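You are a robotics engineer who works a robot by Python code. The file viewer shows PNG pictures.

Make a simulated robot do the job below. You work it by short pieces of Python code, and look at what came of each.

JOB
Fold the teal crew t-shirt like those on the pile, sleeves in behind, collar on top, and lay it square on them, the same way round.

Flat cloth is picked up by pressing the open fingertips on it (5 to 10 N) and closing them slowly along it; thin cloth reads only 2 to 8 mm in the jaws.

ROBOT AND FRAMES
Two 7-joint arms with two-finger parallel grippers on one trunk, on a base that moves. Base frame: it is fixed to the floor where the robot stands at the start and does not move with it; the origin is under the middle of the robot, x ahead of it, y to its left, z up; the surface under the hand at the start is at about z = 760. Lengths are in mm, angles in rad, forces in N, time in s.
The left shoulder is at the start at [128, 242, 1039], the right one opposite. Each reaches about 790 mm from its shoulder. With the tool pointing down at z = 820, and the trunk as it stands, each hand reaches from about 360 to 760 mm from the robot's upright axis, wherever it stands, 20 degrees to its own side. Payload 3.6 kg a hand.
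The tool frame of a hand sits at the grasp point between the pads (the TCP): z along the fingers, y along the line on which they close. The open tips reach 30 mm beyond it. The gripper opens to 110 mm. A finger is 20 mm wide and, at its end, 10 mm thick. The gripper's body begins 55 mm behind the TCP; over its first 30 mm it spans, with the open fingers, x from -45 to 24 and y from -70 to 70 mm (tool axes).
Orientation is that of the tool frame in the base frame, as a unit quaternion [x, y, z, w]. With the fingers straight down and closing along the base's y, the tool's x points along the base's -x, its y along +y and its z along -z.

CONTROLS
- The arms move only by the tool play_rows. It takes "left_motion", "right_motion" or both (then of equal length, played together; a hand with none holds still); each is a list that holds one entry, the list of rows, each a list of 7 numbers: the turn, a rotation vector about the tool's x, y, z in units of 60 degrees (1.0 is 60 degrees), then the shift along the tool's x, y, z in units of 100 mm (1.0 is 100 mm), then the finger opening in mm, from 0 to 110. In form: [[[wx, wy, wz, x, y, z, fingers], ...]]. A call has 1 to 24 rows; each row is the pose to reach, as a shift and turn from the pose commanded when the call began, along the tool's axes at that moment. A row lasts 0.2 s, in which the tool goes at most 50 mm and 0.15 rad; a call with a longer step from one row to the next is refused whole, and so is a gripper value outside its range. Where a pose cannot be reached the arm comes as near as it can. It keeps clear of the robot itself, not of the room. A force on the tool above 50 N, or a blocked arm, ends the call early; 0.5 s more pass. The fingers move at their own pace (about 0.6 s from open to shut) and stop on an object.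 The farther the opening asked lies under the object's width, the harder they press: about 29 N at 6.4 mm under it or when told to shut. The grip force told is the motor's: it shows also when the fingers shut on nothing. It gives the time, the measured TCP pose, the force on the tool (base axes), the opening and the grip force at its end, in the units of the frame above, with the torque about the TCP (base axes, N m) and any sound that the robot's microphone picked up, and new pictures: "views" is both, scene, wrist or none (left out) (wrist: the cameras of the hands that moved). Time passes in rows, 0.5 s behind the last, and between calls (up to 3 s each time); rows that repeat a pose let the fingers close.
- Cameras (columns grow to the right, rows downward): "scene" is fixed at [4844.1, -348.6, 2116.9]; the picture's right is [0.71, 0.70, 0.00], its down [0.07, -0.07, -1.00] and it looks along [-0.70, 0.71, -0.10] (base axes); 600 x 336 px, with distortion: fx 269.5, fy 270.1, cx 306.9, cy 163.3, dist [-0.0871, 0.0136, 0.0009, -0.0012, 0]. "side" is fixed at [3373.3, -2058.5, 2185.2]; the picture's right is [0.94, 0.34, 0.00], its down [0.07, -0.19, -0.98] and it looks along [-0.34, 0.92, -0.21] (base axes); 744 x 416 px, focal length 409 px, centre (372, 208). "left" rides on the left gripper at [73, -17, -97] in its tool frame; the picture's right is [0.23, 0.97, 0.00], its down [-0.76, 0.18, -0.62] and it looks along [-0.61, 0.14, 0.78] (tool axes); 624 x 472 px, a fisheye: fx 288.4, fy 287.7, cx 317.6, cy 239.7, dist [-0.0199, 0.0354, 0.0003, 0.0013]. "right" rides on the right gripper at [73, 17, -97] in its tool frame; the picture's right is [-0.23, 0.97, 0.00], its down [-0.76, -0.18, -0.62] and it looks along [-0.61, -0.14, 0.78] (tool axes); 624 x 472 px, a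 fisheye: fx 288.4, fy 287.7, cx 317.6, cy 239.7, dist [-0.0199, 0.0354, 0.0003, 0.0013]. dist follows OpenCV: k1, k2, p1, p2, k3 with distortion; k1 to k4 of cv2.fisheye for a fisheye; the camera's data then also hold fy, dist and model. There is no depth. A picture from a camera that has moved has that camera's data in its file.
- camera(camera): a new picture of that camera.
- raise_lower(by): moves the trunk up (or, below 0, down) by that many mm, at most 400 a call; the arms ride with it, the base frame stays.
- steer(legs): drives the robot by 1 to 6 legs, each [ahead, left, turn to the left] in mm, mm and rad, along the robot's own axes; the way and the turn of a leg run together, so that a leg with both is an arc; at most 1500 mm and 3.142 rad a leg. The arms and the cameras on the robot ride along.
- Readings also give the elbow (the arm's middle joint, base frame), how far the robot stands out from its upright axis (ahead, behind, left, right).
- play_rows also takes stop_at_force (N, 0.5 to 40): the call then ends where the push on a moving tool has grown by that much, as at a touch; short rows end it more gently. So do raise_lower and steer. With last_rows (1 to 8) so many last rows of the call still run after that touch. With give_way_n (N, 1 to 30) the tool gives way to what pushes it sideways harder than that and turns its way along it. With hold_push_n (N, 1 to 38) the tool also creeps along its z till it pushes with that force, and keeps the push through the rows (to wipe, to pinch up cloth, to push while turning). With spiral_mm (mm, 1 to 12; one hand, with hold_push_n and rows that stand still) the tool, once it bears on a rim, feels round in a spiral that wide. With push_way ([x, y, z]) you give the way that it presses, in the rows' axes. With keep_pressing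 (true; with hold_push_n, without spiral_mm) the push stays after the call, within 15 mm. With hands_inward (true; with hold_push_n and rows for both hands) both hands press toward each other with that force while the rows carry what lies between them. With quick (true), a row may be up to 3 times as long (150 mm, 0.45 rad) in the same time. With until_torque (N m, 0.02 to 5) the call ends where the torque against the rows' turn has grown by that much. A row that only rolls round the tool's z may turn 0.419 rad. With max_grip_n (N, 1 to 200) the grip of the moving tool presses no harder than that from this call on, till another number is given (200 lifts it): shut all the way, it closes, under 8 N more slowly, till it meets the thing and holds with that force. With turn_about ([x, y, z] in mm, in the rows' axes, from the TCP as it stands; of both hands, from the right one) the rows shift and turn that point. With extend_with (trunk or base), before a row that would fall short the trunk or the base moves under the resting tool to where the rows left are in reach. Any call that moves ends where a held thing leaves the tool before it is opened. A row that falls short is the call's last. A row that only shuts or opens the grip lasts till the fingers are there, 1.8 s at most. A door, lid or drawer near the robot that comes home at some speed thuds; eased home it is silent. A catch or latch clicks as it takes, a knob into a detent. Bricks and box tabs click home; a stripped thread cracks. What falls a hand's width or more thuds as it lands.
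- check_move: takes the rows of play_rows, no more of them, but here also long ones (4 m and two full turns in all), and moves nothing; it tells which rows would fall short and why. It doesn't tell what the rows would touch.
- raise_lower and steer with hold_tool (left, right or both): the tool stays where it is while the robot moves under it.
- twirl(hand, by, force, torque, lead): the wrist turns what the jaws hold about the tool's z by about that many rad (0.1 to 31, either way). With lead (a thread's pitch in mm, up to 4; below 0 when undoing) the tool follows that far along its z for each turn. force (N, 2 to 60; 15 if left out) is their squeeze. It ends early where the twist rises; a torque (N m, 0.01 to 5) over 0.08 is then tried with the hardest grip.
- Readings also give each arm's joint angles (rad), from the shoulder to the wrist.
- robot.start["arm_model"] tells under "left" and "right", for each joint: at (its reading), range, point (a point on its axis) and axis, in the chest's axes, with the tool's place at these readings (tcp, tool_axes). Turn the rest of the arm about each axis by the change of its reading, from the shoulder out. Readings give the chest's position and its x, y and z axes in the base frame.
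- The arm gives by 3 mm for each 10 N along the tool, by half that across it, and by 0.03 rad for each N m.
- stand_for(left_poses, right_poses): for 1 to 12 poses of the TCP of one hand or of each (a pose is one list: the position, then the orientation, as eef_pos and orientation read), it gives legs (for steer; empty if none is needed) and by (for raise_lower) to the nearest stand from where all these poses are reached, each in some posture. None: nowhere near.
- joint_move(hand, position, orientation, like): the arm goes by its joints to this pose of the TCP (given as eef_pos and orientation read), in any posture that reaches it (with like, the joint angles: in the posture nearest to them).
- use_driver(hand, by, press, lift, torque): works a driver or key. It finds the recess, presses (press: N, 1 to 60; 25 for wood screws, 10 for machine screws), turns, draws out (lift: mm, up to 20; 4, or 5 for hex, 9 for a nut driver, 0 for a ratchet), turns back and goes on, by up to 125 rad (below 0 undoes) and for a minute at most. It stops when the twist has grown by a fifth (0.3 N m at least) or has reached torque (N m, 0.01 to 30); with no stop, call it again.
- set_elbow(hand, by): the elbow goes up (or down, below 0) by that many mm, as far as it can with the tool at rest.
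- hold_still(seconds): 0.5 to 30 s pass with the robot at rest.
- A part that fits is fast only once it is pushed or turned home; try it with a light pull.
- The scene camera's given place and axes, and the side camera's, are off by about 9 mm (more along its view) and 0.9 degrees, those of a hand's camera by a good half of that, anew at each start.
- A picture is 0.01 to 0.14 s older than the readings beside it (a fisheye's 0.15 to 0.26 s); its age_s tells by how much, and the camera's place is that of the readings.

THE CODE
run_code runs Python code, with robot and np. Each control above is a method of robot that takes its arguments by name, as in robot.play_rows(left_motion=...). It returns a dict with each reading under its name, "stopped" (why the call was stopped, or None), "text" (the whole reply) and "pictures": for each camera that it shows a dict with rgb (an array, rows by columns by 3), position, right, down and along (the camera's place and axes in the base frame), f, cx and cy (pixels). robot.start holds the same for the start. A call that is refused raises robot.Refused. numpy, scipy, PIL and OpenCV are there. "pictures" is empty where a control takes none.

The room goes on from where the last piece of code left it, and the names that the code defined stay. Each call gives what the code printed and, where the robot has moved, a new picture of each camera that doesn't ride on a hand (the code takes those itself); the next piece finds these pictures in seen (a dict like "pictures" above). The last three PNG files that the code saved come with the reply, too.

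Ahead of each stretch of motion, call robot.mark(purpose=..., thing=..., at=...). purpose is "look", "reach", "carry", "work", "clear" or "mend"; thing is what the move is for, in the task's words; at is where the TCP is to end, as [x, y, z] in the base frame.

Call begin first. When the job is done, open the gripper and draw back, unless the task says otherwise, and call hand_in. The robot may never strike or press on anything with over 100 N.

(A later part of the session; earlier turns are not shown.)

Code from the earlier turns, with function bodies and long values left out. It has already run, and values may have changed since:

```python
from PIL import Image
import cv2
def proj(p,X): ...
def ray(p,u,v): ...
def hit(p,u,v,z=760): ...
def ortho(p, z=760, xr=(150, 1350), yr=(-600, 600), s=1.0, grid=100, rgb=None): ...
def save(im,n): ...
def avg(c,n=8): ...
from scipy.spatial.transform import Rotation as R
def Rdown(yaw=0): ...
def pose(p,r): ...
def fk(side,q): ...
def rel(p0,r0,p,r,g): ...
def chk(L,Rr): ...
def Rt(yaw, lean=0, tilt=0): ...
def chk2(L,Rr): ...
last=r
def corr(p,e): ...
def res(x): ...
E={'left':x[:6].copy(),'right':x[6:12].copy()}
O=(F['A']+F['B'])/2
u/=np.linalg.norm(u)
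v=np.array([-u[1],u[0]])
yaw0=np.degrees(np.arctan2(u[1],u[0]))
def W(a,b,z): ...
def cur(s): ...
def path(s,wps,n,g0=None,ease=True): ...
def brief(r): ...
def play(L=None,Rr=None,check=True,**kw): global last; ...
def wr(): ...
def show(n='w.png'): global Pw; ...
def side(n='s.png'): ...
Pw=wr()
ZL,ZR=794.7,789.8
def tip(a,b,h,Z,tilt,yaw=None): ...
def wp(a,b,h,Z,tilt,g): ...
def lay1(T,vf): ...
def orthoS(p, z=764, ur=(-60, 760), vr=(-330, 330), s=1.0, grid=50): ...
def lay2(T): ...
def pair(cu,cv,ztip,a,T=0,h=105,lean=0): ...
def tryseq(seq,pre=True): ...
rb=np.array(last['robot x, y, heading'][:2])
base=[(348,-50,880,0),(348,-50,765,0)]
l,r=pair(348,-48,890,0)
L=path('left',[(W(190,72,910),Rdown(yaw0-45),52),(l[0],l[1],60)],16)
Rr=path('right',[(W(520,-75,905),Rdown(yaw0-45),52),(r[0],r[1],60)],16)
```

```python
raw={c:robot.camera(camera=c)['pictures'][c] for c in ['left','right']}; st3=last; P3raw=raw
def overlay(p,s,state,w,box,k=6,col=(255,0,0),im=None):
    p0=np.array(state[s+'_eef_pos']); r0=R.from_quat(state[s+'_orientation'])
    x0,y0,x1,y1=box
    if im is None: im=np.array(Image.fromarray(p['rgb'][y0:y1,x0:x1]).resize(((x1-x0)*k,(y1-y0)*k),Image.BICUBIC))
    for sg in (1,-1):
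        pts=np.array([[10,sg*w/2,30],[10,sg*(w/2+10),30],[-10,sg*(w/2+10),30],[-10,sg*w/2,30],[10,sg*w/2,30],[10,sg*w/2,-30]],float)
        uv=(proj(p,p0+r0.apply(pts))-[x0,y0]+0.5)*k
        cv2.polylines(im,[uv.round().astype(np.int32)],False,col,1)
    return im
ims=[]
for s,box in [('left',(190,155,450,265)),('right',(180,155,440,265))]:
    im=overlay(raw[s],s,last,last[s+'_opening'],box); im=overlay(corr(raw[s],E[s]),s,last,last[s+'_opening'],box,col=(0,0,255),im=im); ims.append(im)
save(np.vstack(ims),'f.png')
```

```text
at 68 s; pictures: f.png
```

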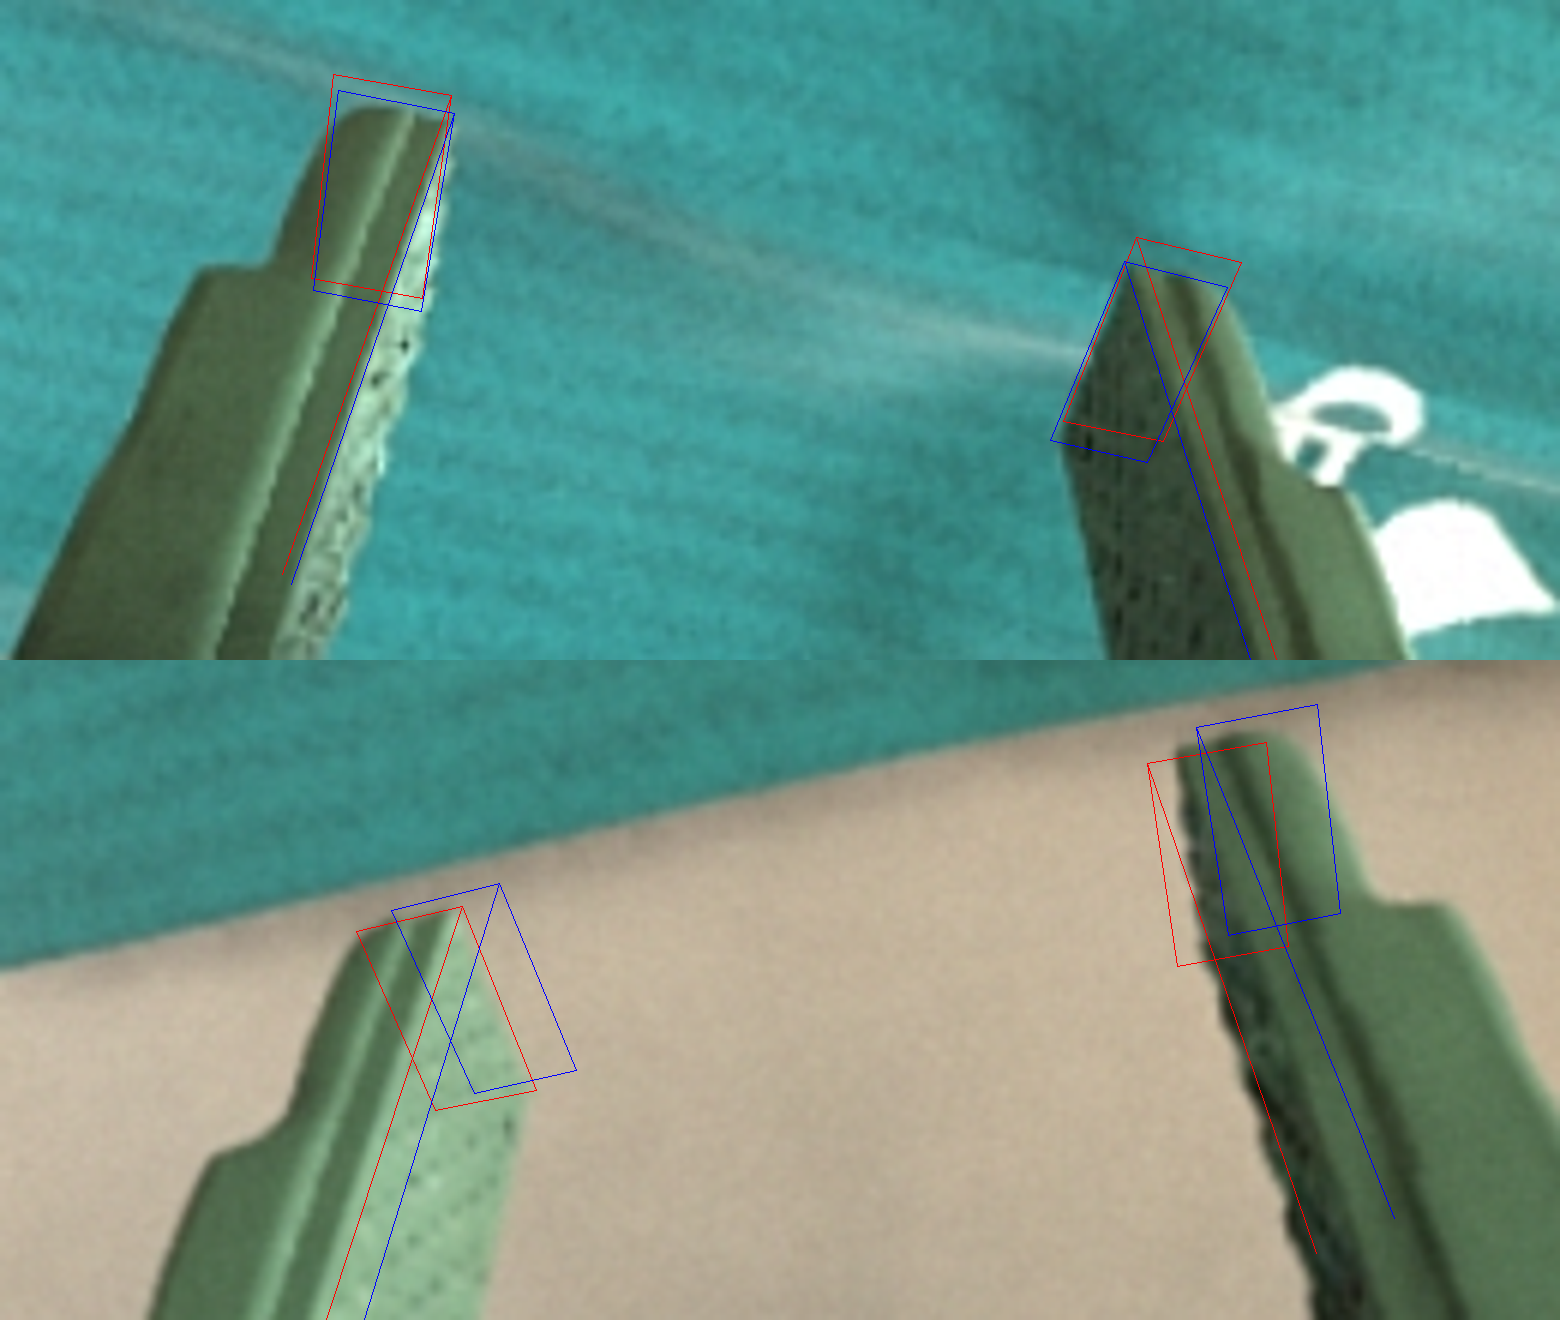

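```python
def avgf(c,n=16):
    ps=[robot.camera(camera=c)['pictures'][c] for _ in range(n)]
    p=dict(ps[-1]); p['rgb']=np.mean([q['rgb'].astype(np.float32) for q in ps],0); return p
A3={c:avgf(c) for c in ['left','right']}
def og(p,z,ur,vr,s=1.0):
    us=np.arange(ur[1],ur[0],-1/s); vs=np.arange(vr[1],vr[0],-1/s); A,B=np.meshgrid(us,vs,indexing='ij')
    X=np.concatenate([O+A[...,None]*u+B[...,None]*v,np.full(A.shape+(1,),z)],-1)
    uv=proj(p,X).astype(np.float32); return cv2.remap(np.ascontiguousarray(p['rgb'].astype(np.float32).sum(2)),uv[...,0],uv[...,1],cv2.INTER_CUBIC)
def hp(g,a=1.0,b=5):
    g=np.log(np.maximum(g,1)); return cv2.GaussianBlur(g,(0,0),a)-cv2.GaussianBlur(g,(0,0),b)
def hpu(g,a=1.0,b=5):
    h=hp(g,a,b); return h-cv2.blur(h,(1,21))
ur=(150,600); vr=(-220,120)
gl=hpu(og(corr(A3['left'],E['left']),774,ur,vr)); gr=hpu(og(corr(A3['right'],E['right']),774,ur,vr))
save(np.clip(128+np.hstack([gl,gr])*9000,0,255).astype(np.uint8).repeat(2,0).repeat(2,1),'t.png')
for uc in [220,250,330,350,370,400]:
    for vc in [-70,-95,-120]:
        r0=ur[1]-uc; c0=vr[1]-vc; t=gr[r0-20:r0+20,c0-20:c0+20]; S=gl[r0-50:r0+50,c0-45:c0+45]
        m=cv2.matchTemplate(S,t,cv2.TM_CCOEFF_NORMED); i,j=np.unravel_index(m.argmax(),m.shape)
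        print(uc,vc,'left-right du',30-i,'dv',25-j,round(float(m.max()),2))
```

```text
220 -70 left-right du 13 dv 12 0.37
220 -95 left-right du 2 dv 25 0.24
220 -120 left-right du 19 dv -19 0.21
250 -70 left-right du -28 dv 13 0.42
250 -95 left-right du -28 dv 25 0.18
250 -120 left-right du 17 dv -19 0.25
330 -70 left-right du 13 dv 11 0.79
330 -95 left-right du 13 dv 9 0.52
330 -120 left-right du 15 dv 1 0.47
350 -70 left-right du 13 dv 11 0.63
350 -95 left-right du 13 dv 9 0.57
350 -120 left-right du 15 dv 0 0.42
370 -70 left-right du 20 dv -8 0.17
370 -95 left-right du 13 dv 7 0.57
370 -120 left-right du 15 dv 0 0.36
400 -70 left-right du 9 dv -6 0.16
400 -95 left-right du 14 dv 2 0.56
400 -120 left-right du 15 dv 0 0.56
at 68 s; pictures: t.png
```

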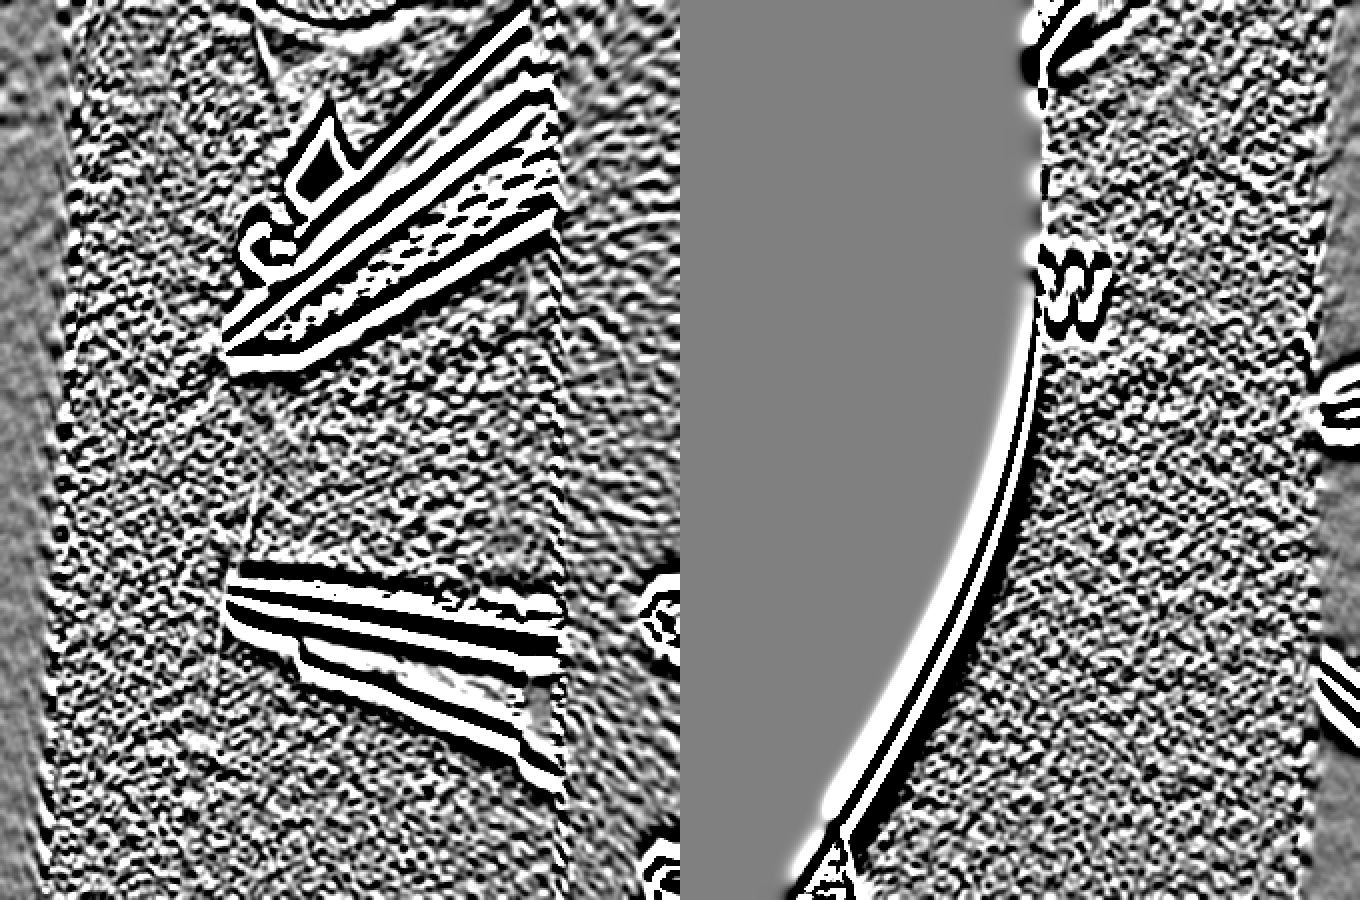

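```python
Rm_=Rdown(yaw0-92)
robot.mark(purpose='reach',thing='teal crew t-shirt, middle line',at=list(W(331,-160,795)))
L=path('left',[(W(349,53,ZL+24),Rm_,60)],6); Rr=path('right',[(W(331,-160,ZR+24),Rm_,60)],6)
play(L,Rr); show()
A4={c:avgf(c) for c in ['left','right']}; st4=last
ur=(250,450); vr=(-230,130)
gl=hpu(og(corr(A3['left'],E['left']),774,ur,vr))
for s,vcs in [('left',[20,45,65]),('right',[-95,-115,-135])]:
    g=hpu(og(corr(A4[s],E[s]),774,ur,vr)); pp=np.array(last[s+'_eef_pos'][:2])-O; print(s,'tcp',pp@u,pp@v)
    for vc in vcs:
        uc=int(round(pp@u)); r0=ur[1]-uc; c0=vr[1]-vc; t=g[r0-18:r0+18,c0-14:c0+14]; S=gl[r0-48:r0+48,c0-39:c0+39]
        m=cv2.matchTemplate(S,t,cv2.TM_CCOEFF_NORMED); i,j=np.unravel_index(m.argmax(),m.shape)
        print(' ',vc,'high-left minus this: du',30-i,'dv',25-j,round(float(m.max()),2))
```

```text
left [601.5, 6.5, 819.0] F [0.2, -0.2, 0.2] open 58.8 grip 0.1 q [1.688, -0.14, -1.213, 0.716, 1.85, -2.065, -1.7]
right [566.2, -204.9, 814.2] F [0.2, 0.3, 0.2] open 58.5 grip 0.0 q [1.623, 0.216, -1.431, 1.901, -2.527, 2.142, 0.96]
stopped None t 70.1 chest [553.4, -532.1, 1045.4] {"left joints allow a turn about the tool's z of": [1.222, -4.887], "right joints allow a turn about the tool's z of": [2.269, -4.363]}
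left tcp 348.8276029296326 53.20813826475605
  20 high-left minus this: du 2 dv 2 0.58
  45 high-left minus this: du 3 dv 0 0.7
  65 high-left minus this: du 3 dv 1 0.81
right tcp 330.4664446583817 -160.33089298465762
  -95 high-left minus this: du 10 dv 9 0.55
  -115 high-left minus this: du 11 dv 2 0.59
  -135 high-left minus this: du 23 dv 21 0.39
at 70 s; pictures: scene, side, w.png
```

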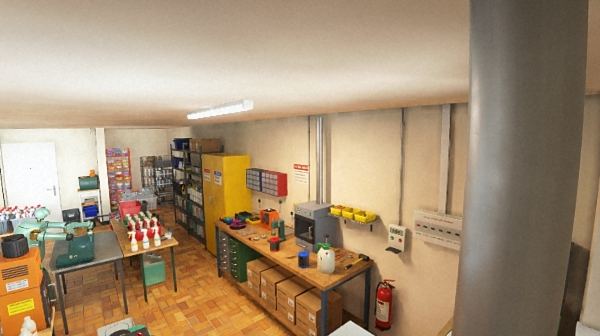

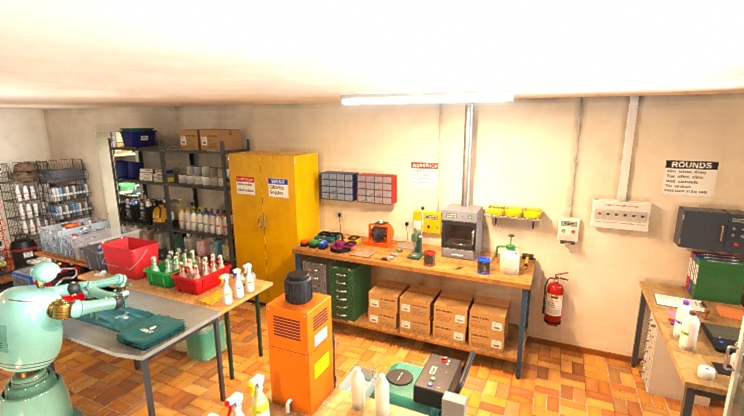

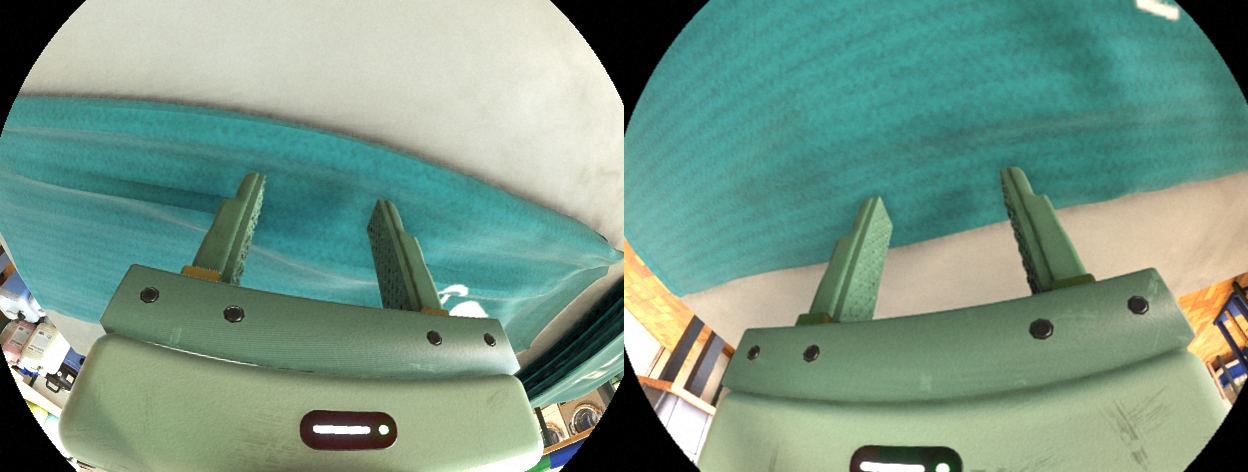

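```python
L=path('left',[(W(345.3,53,ZL+11),Rm_,60)],2,ease=False); Rr=path('right',[(W(334,-159,ZR+11),Rm_,60)],2,ease=False)
L=L+[L[-1]]*6; Rr=Rr+[Rr[-1]]*6
play(L,Rr,hold_push_n=8)
show('w0.png')
```

```text
left [598.3, 6.7, 797.6] F [0.5, -1.1, 8.4] open 58.5 grip 0.0 q [1.646, -0.126, -1.216, 0.724, 1.794, -2.004, -1.738]
right [569.8, -204.2, 792.3] F [-0.7, 1.3, 7.7] open 58.5 grip 0.1 q [1.581, 0.229, -1.456, 1.888, -2.55, 2.101, 0.969]
stopped None t 71.8 chest [553.2, -533.0, 1045.5] {'left_mean force': [1.05, -0.34, 6.05], 'right_mean force': [-0.6, 0.86, 5.3], "left joints allow a turn about the tool's z of": [1.222, -4.887], "right joints allow a turn about the tool's z of": [2.269, -4.363]}
at 72 s; pictures: scene, side, w0.png
```

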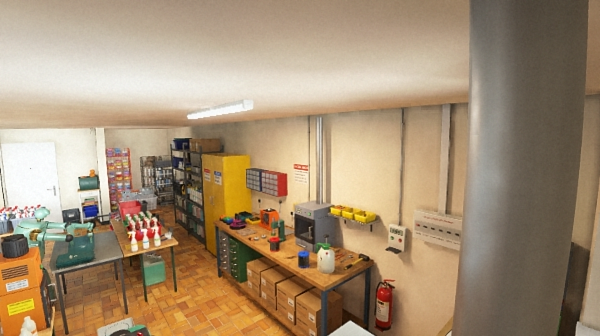

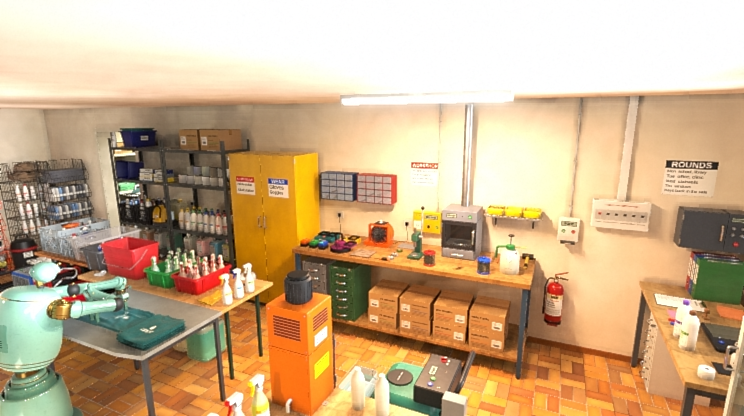

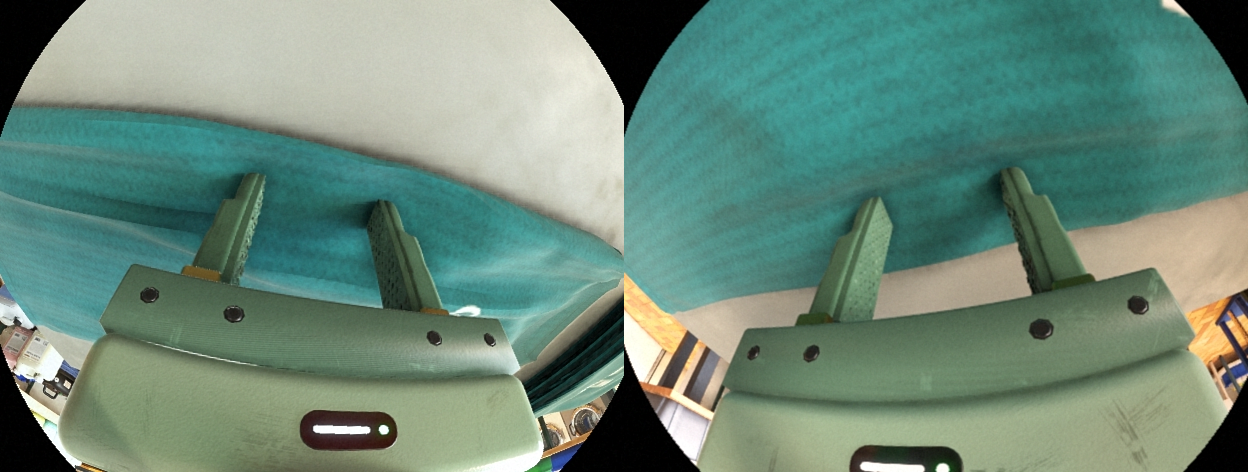

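```python
z=[[0,0,0,0,0,0,g] for g in [53,46,39,32,25,18,11,0,0,0]]
play(z,z,check=False,hold_push_n=8); show(); side()
```

```text
left [597.9, 6.6, 797.7] F [-0.2, -1.4, 8.2] open 7.2 grip 20.7 q [1.646, -0.126, -1.215, 0.728, 1.792, -2.007, -1.738]
right [569.9, -204.2, 792.4] F [1.1, -0.3, 6.7] open 7.2 grip 16.6 q [1.585, 0.227, -1.459, 1.888, -2.548, 2.101, 0.969]
stopped None t 75.6 chest [553.3, -533.1, 1045.5] {'left_mean force': [0.21, -0.15, 7.85], 'right_mean force': [0.36, 0.19, 7.95], "left joints allow a turn about the tool's z of": [1.222, -4.887], "right joints allow a turn about the tool's z of": [2.269, -4.363]}
at 76 s; pictures: scene, side, w.png, s.png
```

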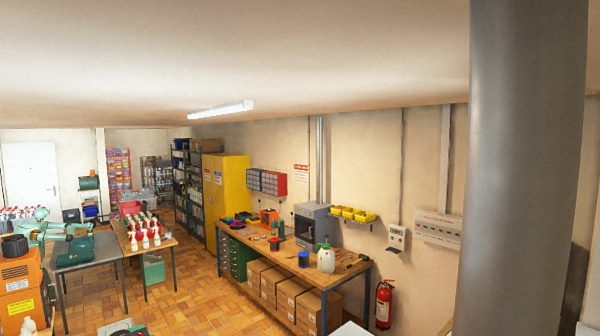

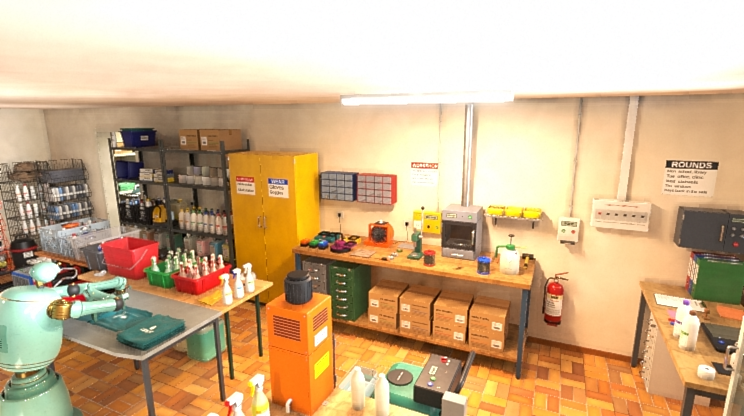

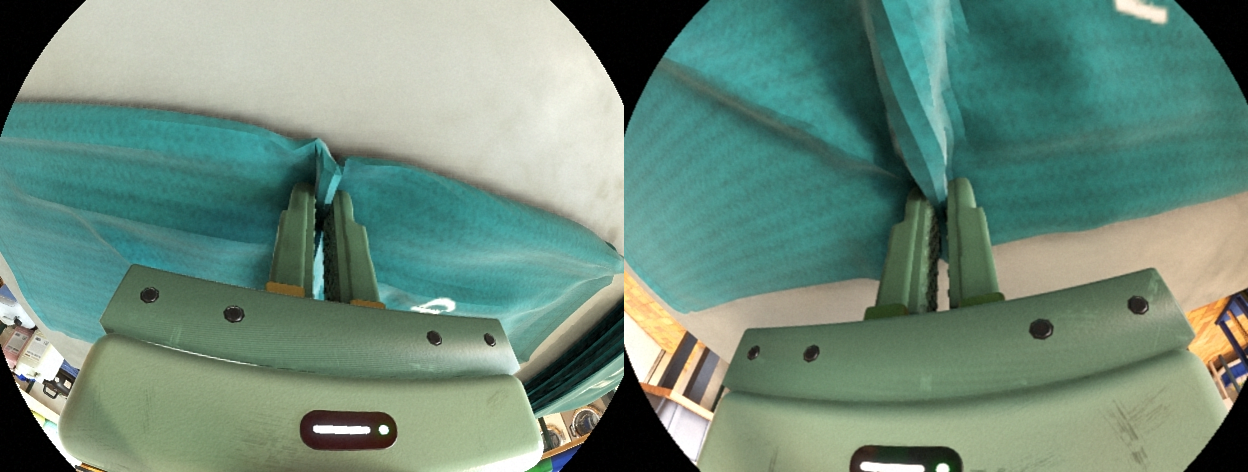

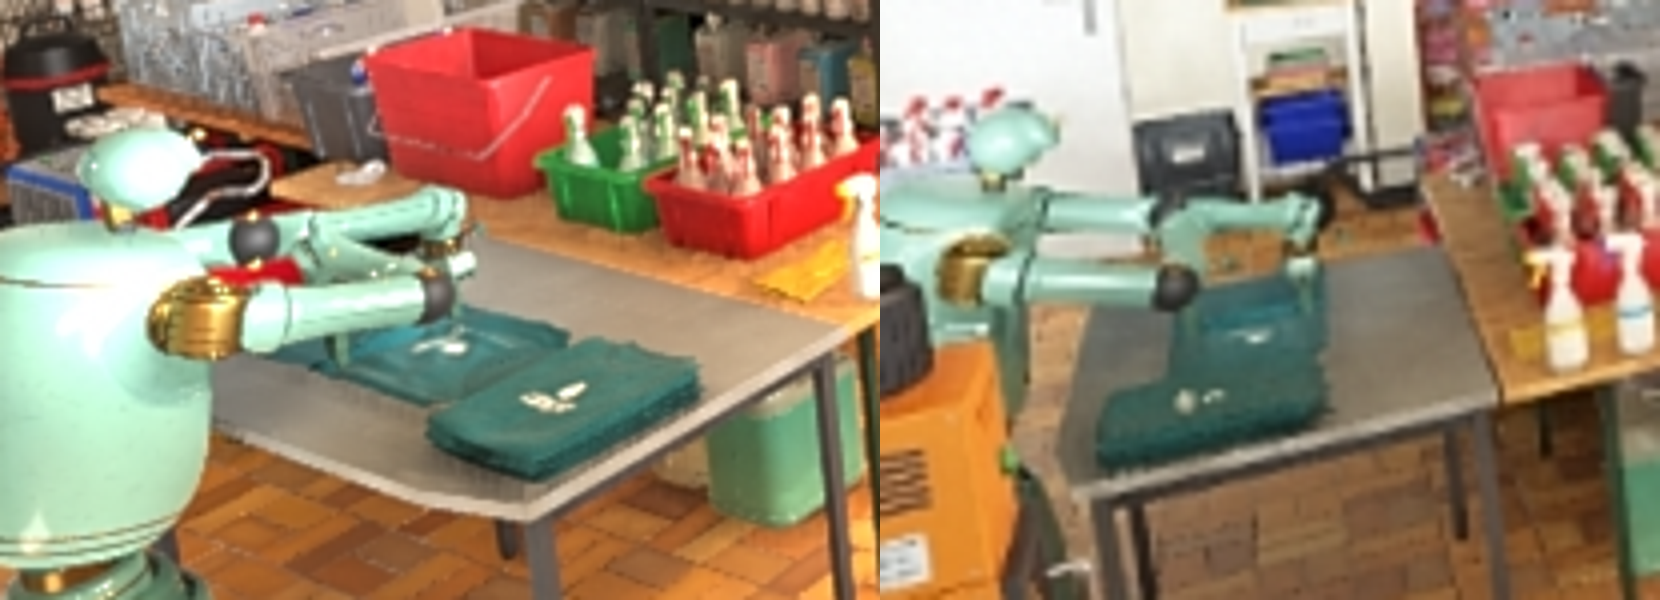

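```python
def pairpath(seq,n,g=0,**kw):
    ws=[pair(*w[:5],h=(w[5] if len(w)>5 else 106)) for w in seq]
    # common timing for both hands
    pl_,rl_=cur('left'); pr_,rr_=cur('right'); t=0; ts=[]; prev=((pl_,rl_),(pr_,rr_))
    for w in ws:
        t+=max(np.linalg.norm(w[0][0]-prev[0][0]),np.linalg.norm(w[1][0]-prev[1][0]),250*(prev[0][1].inv()*w[0][1]).magnitude())+1e-3; ts.append(t); prev=w
    L=path('left',[(w[0][0],w[0][1],g,t) for w,t in zip(ws,ts)],n,**kw); Rr=path('right',[(w[1][0],w[1][1],g,t) for w,t in zip(ws,ts)],n,**kw)
    return L,Rr
seq=[(340,-53,820,-3,-2),(340,-54,900,-3,-10),(340,-59,1000,-3,-22),(340,-65,1060,-3,-28),(340,-70,1115,0,-33)]
L,Rr=pairpath(seq,20)
robot.mark(purpose='work',thing='teal crew t-shirt, fold in half',at=list(pair(*seq[-1])[1][0]))
play(L,Rr); show(); side()
```

```text
left [574.6, -7.3, 1138.3] F [0.1, -0.6, -0.4] open 6.9 grip 19.9 q [2.126, 0.026, -0.848, 0.688, 2.48, -2.327, -1.468]
right [558.6, -217.7, 1134.5] F [0.2, 1.1, -1.2] open 6.9 grip 15.1 q [2.89, -0.244, -2.0, 1.178, -1.871, 2.779, -0.108]
stopped None t 80.1 chest [553.4, -532.0, 1045.5] {"left joints allow a turn about the tool's z of": [1.92, -4.712], "right joints allow a turn about the tool's z of": [3.142, -2.967]}
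at 82 s; pictures: scene, side, w.png, s.png
```

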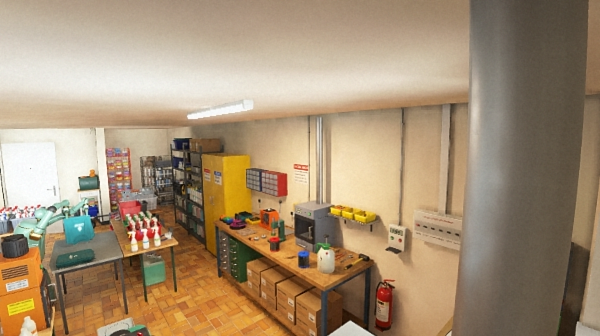

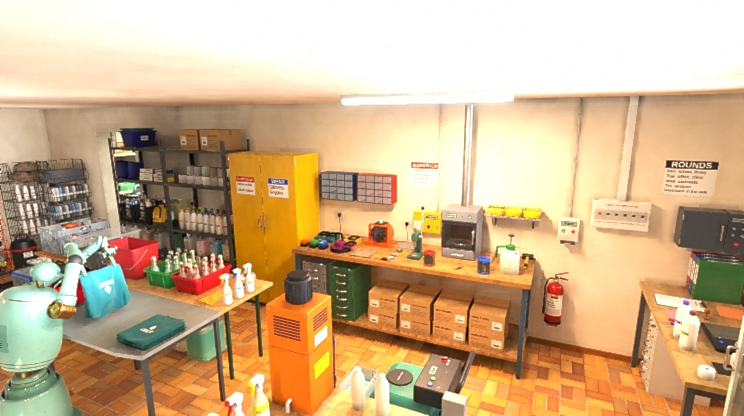

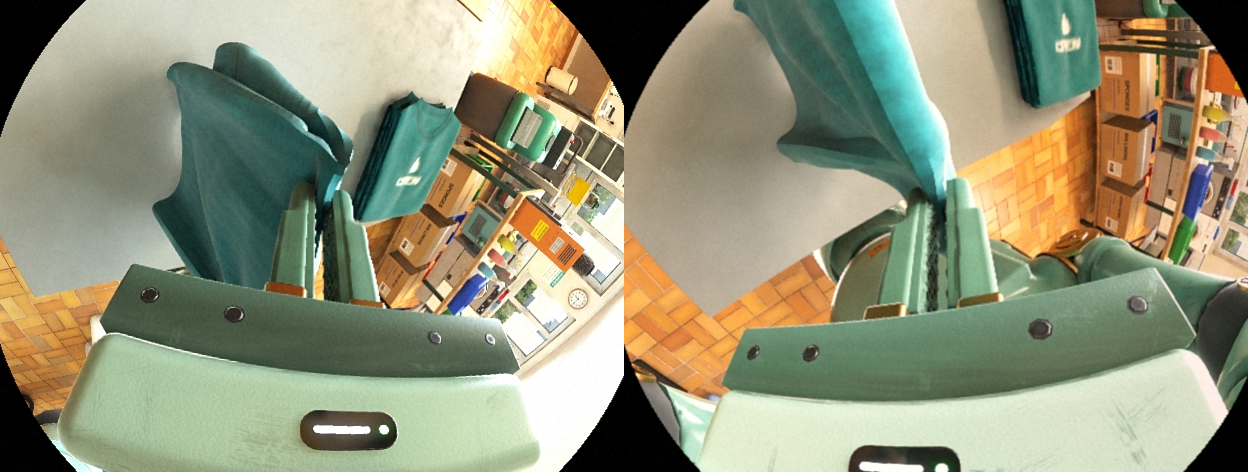

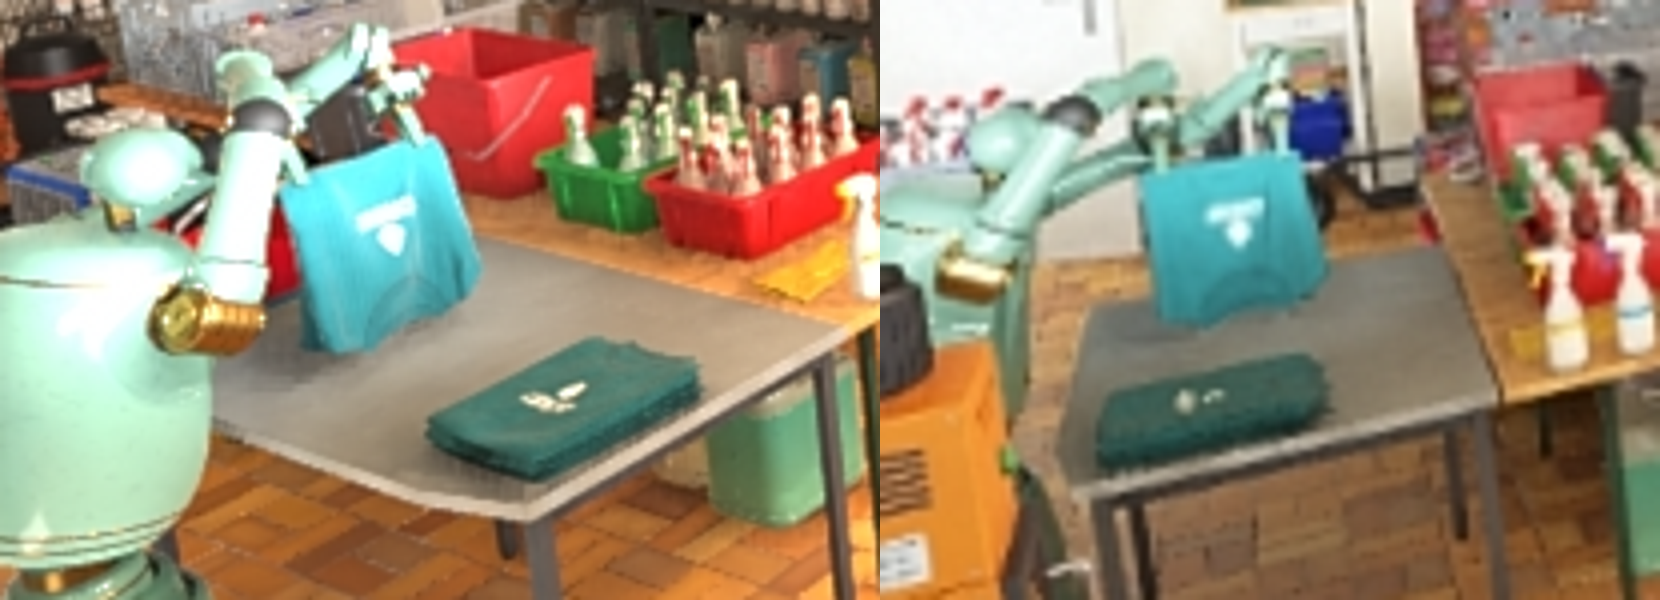

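```python
A5={c:avgf(c,8) for c in ['left','right']}; st5=last
for c in A5: A5[c]['rgb']=A5[c]['rgb'].round().astype(np.uint8)
a=np.array(Image.fromarray(A5['left']['rgb'][20:320,130:480]).resize((875,750),Image.BICUBIC))
b=np.array(Image.fromarray(A5['right']['rgb'][0:300,90:490]).resize((1000,750),Image.BICUBIC))
save(np.hstack([a,b]),'z.png')
s=avg('side',12); c=avg('scene',12)
a=np.array(Image.fromarray(s['rgb'][245:330,65:150]).resize((850,850),Image.BICUBIC))
b=np.array(Image.fromarray(c['rgb'][200:255,50:105]).resize((850,850),Image.BICUBIC))
save(np.hstack([a,b]),'s.png')
save(np.hstack([ortho(corr(A5[c],E[c]),z=815,xr=(900,1350),yr=(-450,50),s=1.6,grid=50) for c in ['left','right']]),'p.png')
```

```text
at 82 s; pictures: z.png, s.png, p.png
```

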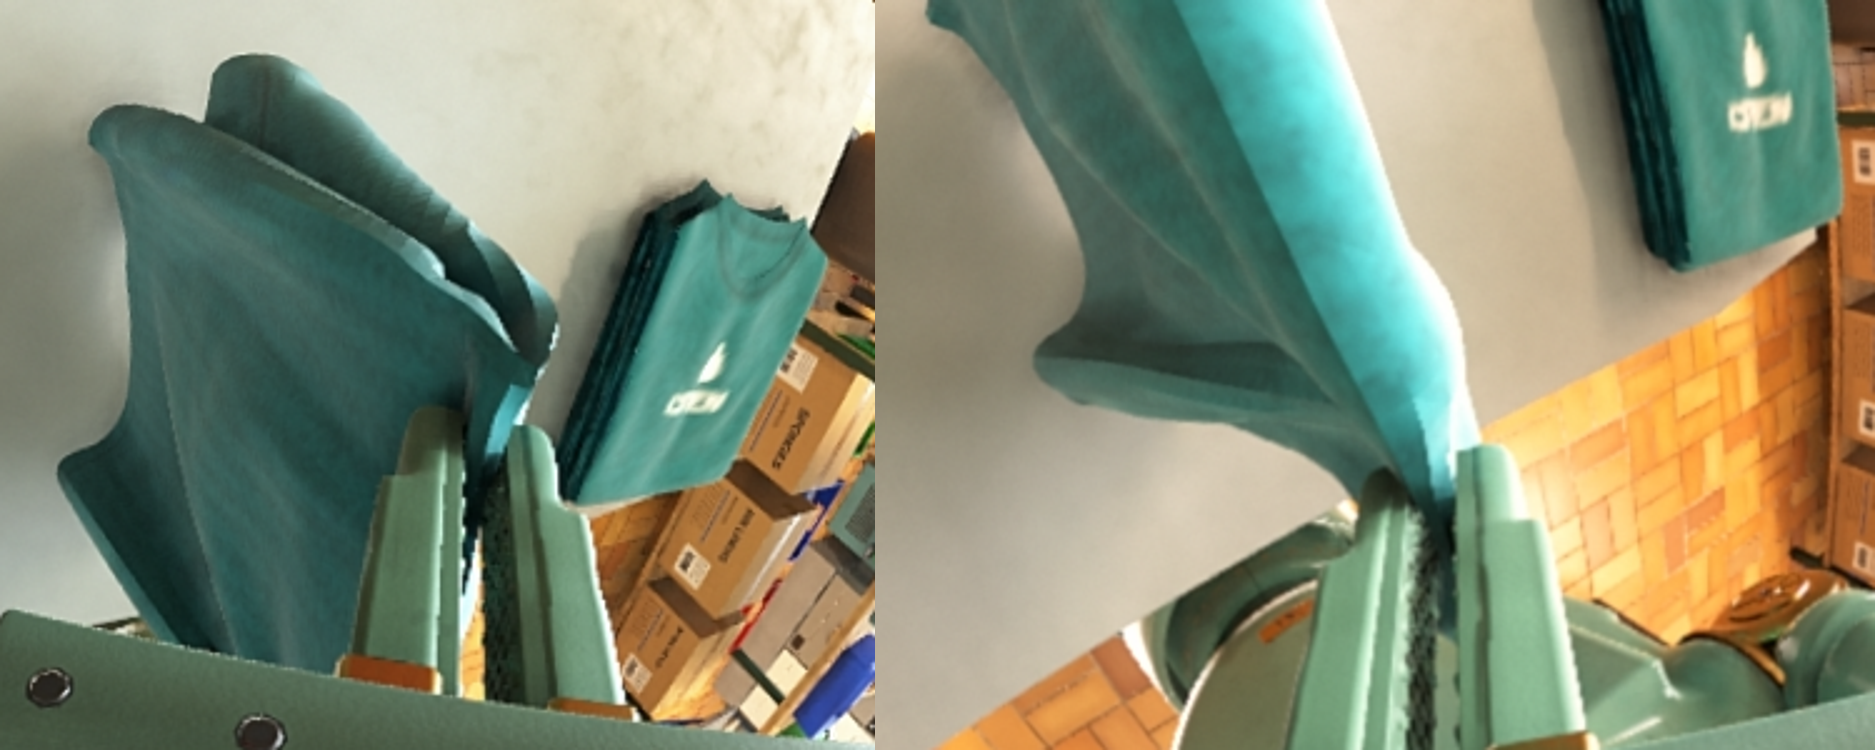

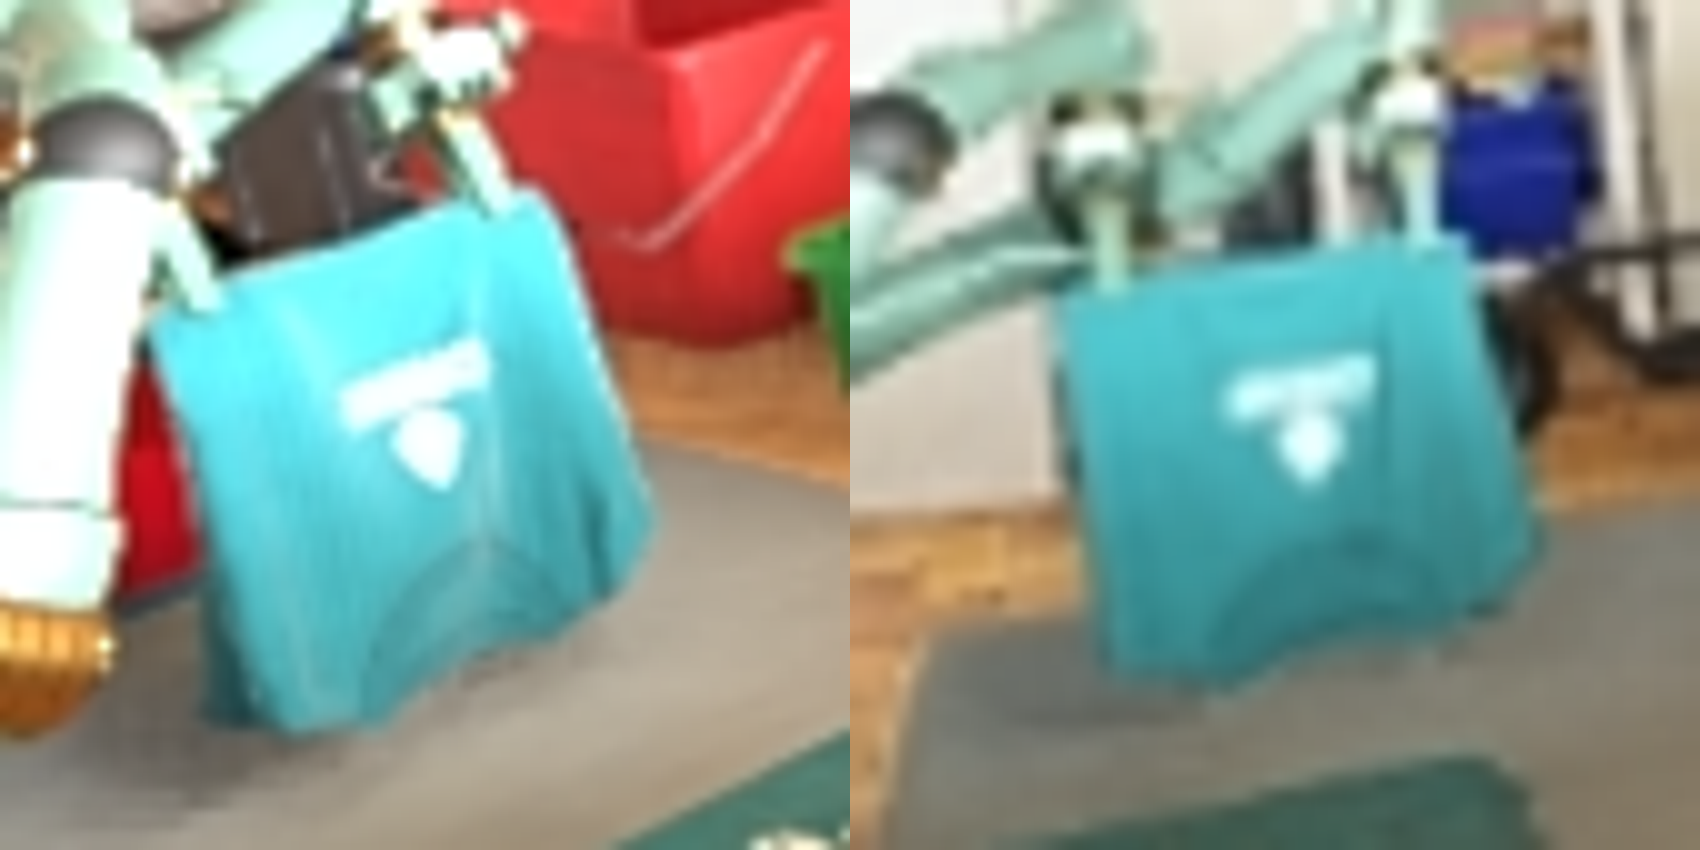

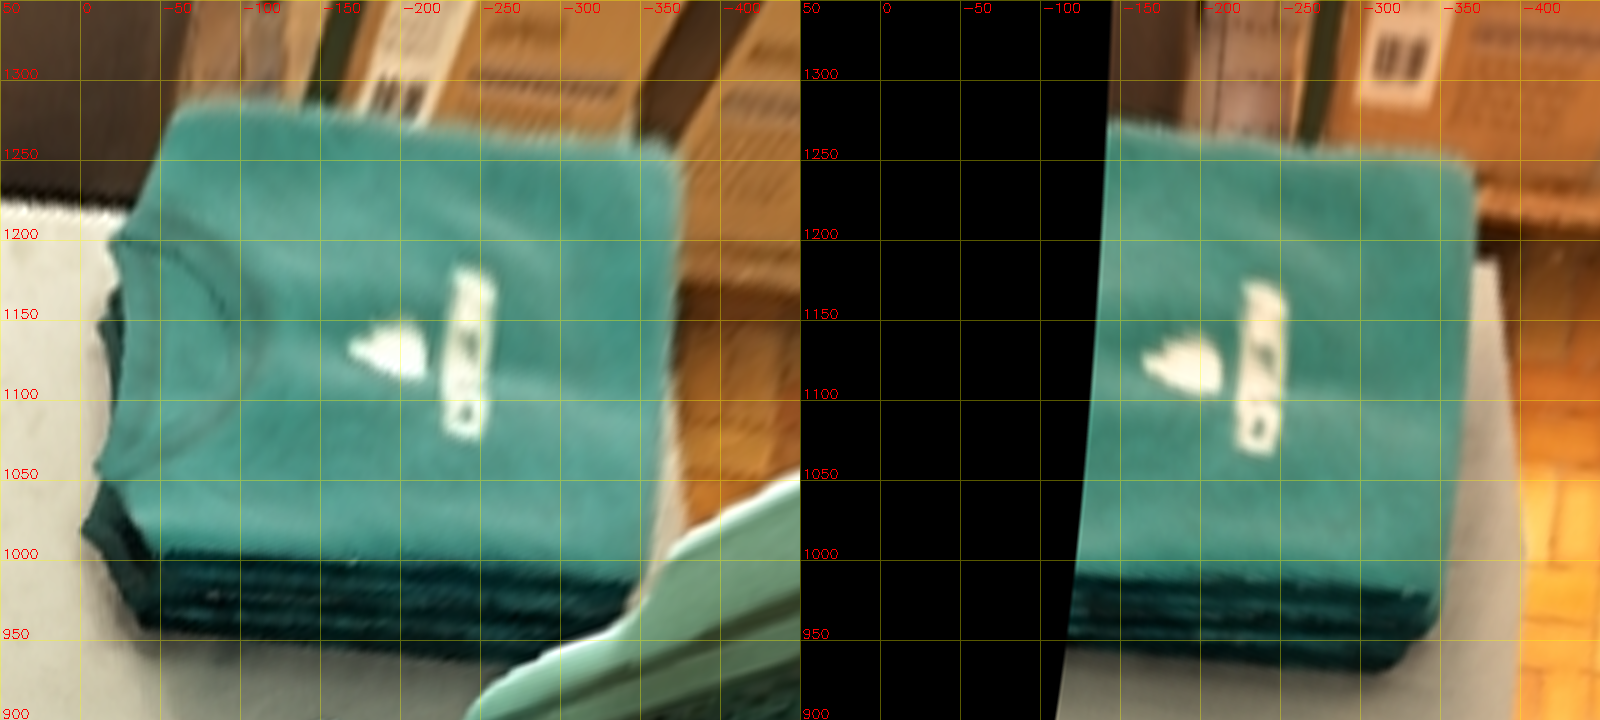

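```python
def X(x): return x-597
for name,seq in {
 'a':[(342,-50,1155,30,-40),(344,0,1180,62,-50),(345,X(700),1190,90,-58),(345,X(820),1165,90,-65),(345,X(760),1105,90,-60),(345,X(600),960,90,-48),(345,X(470),850,90,-33),(345,X(435),828,90,-28),(345,X(415),845,90,-20),(345,X(400),900,90,-5)],
 'b':[(342,-50,1155,30,-40),(344,0,1180,62,-50),(345,X(700),1190,90,-58),(345,X(850),1165,90,-68),(345,X(790),1105,90,-63),(345,X(630),960,90,-54),(345,X(500),850,90,-46),(345,X(465),828,90,-42),(345,X(445),845,90,-34),(345,X(425),900,90,-15)],
 'c':[(342,-50,1155,30,-40),(344,0,1180,62,-50),(345,X(700),1190,90,-58),(345,X(870),1165,90,-70),(345,X(810),1105,90,-66),(345,X(650),960,90,-58),(345,X(520),850,90,-52),(345,X(485),828,90,-50),(345,X(460),842,90,-44),(345,X(440),900,90,-25)],
}.items(): print(name,tryseq(seq,pre=False))
```

```text
a every row is in reach
b right hand would fall short: row 8, 9 (row 8: joint 4, 5 at its end; short by 18.0 mm and 0.035 rad)
c left hand would fall short: row 9, 10 (row 9: joint 4 at its end; short by 20.0 mm and 0.07 rad) | right hand would fall short: row 8, 9, 10 (row 8: joint 3, 4, 5 at its end; short by 7.0 mm and 0.0 rad)
at 82 s; pictures: scene, side
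```

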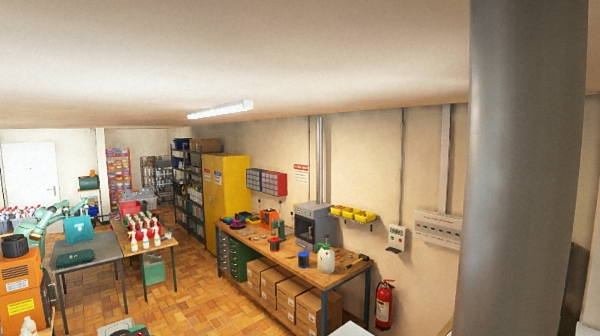

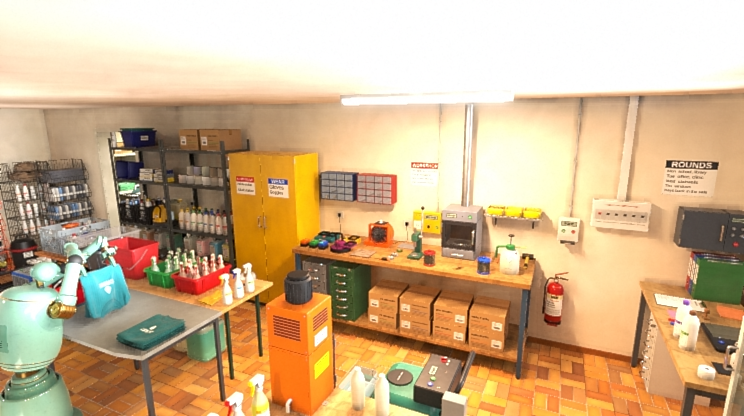

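```python
robot.mark(purpose='carry',thing='teal crew t-shirt, to the pile',at=[1220,-360,855])
seq=[(342,-50,1155,30,-40,105.5),(344,5,1180,62,-50,105),(345,X(740),1190,90,-60,105)]
L,Rr=pairpath(seq,22)
if play(L,Rr) and last['stopped'] is None:
    last=robot.steer(legs=[[-116,-548,-0.02]]); brief(last); print(last['robot x, y, heading'])
show(); side()
```

```text
left [498.8, 78.9, 1208.0] F [0.1, -0.5, -0.8] open 6.6 grip 18.8 q [2.203, 0.274, -1.171, 1.264, 1.436, -1.787, -0.159]
right [707.1, 62.3, 1201.3] F [1.7, 0.4, -1.7] open 6.6 grip 15.3 q [2.482, 0.382, -1.655, 1.332, -2.361, 1.487, -0.967]
stopped None t 86.5 chest [553.6, -531.7, 1045.0] {"left joints allow a turn about the tool's z of": [2.793, -3.142], "right joints allow a turn about the tool's z of": [4.189, -2.269]}
left [1045.0, -71.3, 1208.3] F [0.3, -0.7, -0.7] open 6.6 grip 19.7 q [2.204, 0.274, -1.173, 1.267, 1.435, -1.792, -0.148]
right [1253.3, -89.5, 1200.9] F [1.8, 0.4, -1.5] open 6.6 grip 14.6 q [2.48, 0.384, -1.655, 1.335, -2.365, 1.484, -0.958]
stopped None t 90.8 chest [1093.2, -682.0, 1045.0] {}
[1083.5, -790.5, 1.501]
at 92 s; pictures: scene, side, w.png, s.png
```

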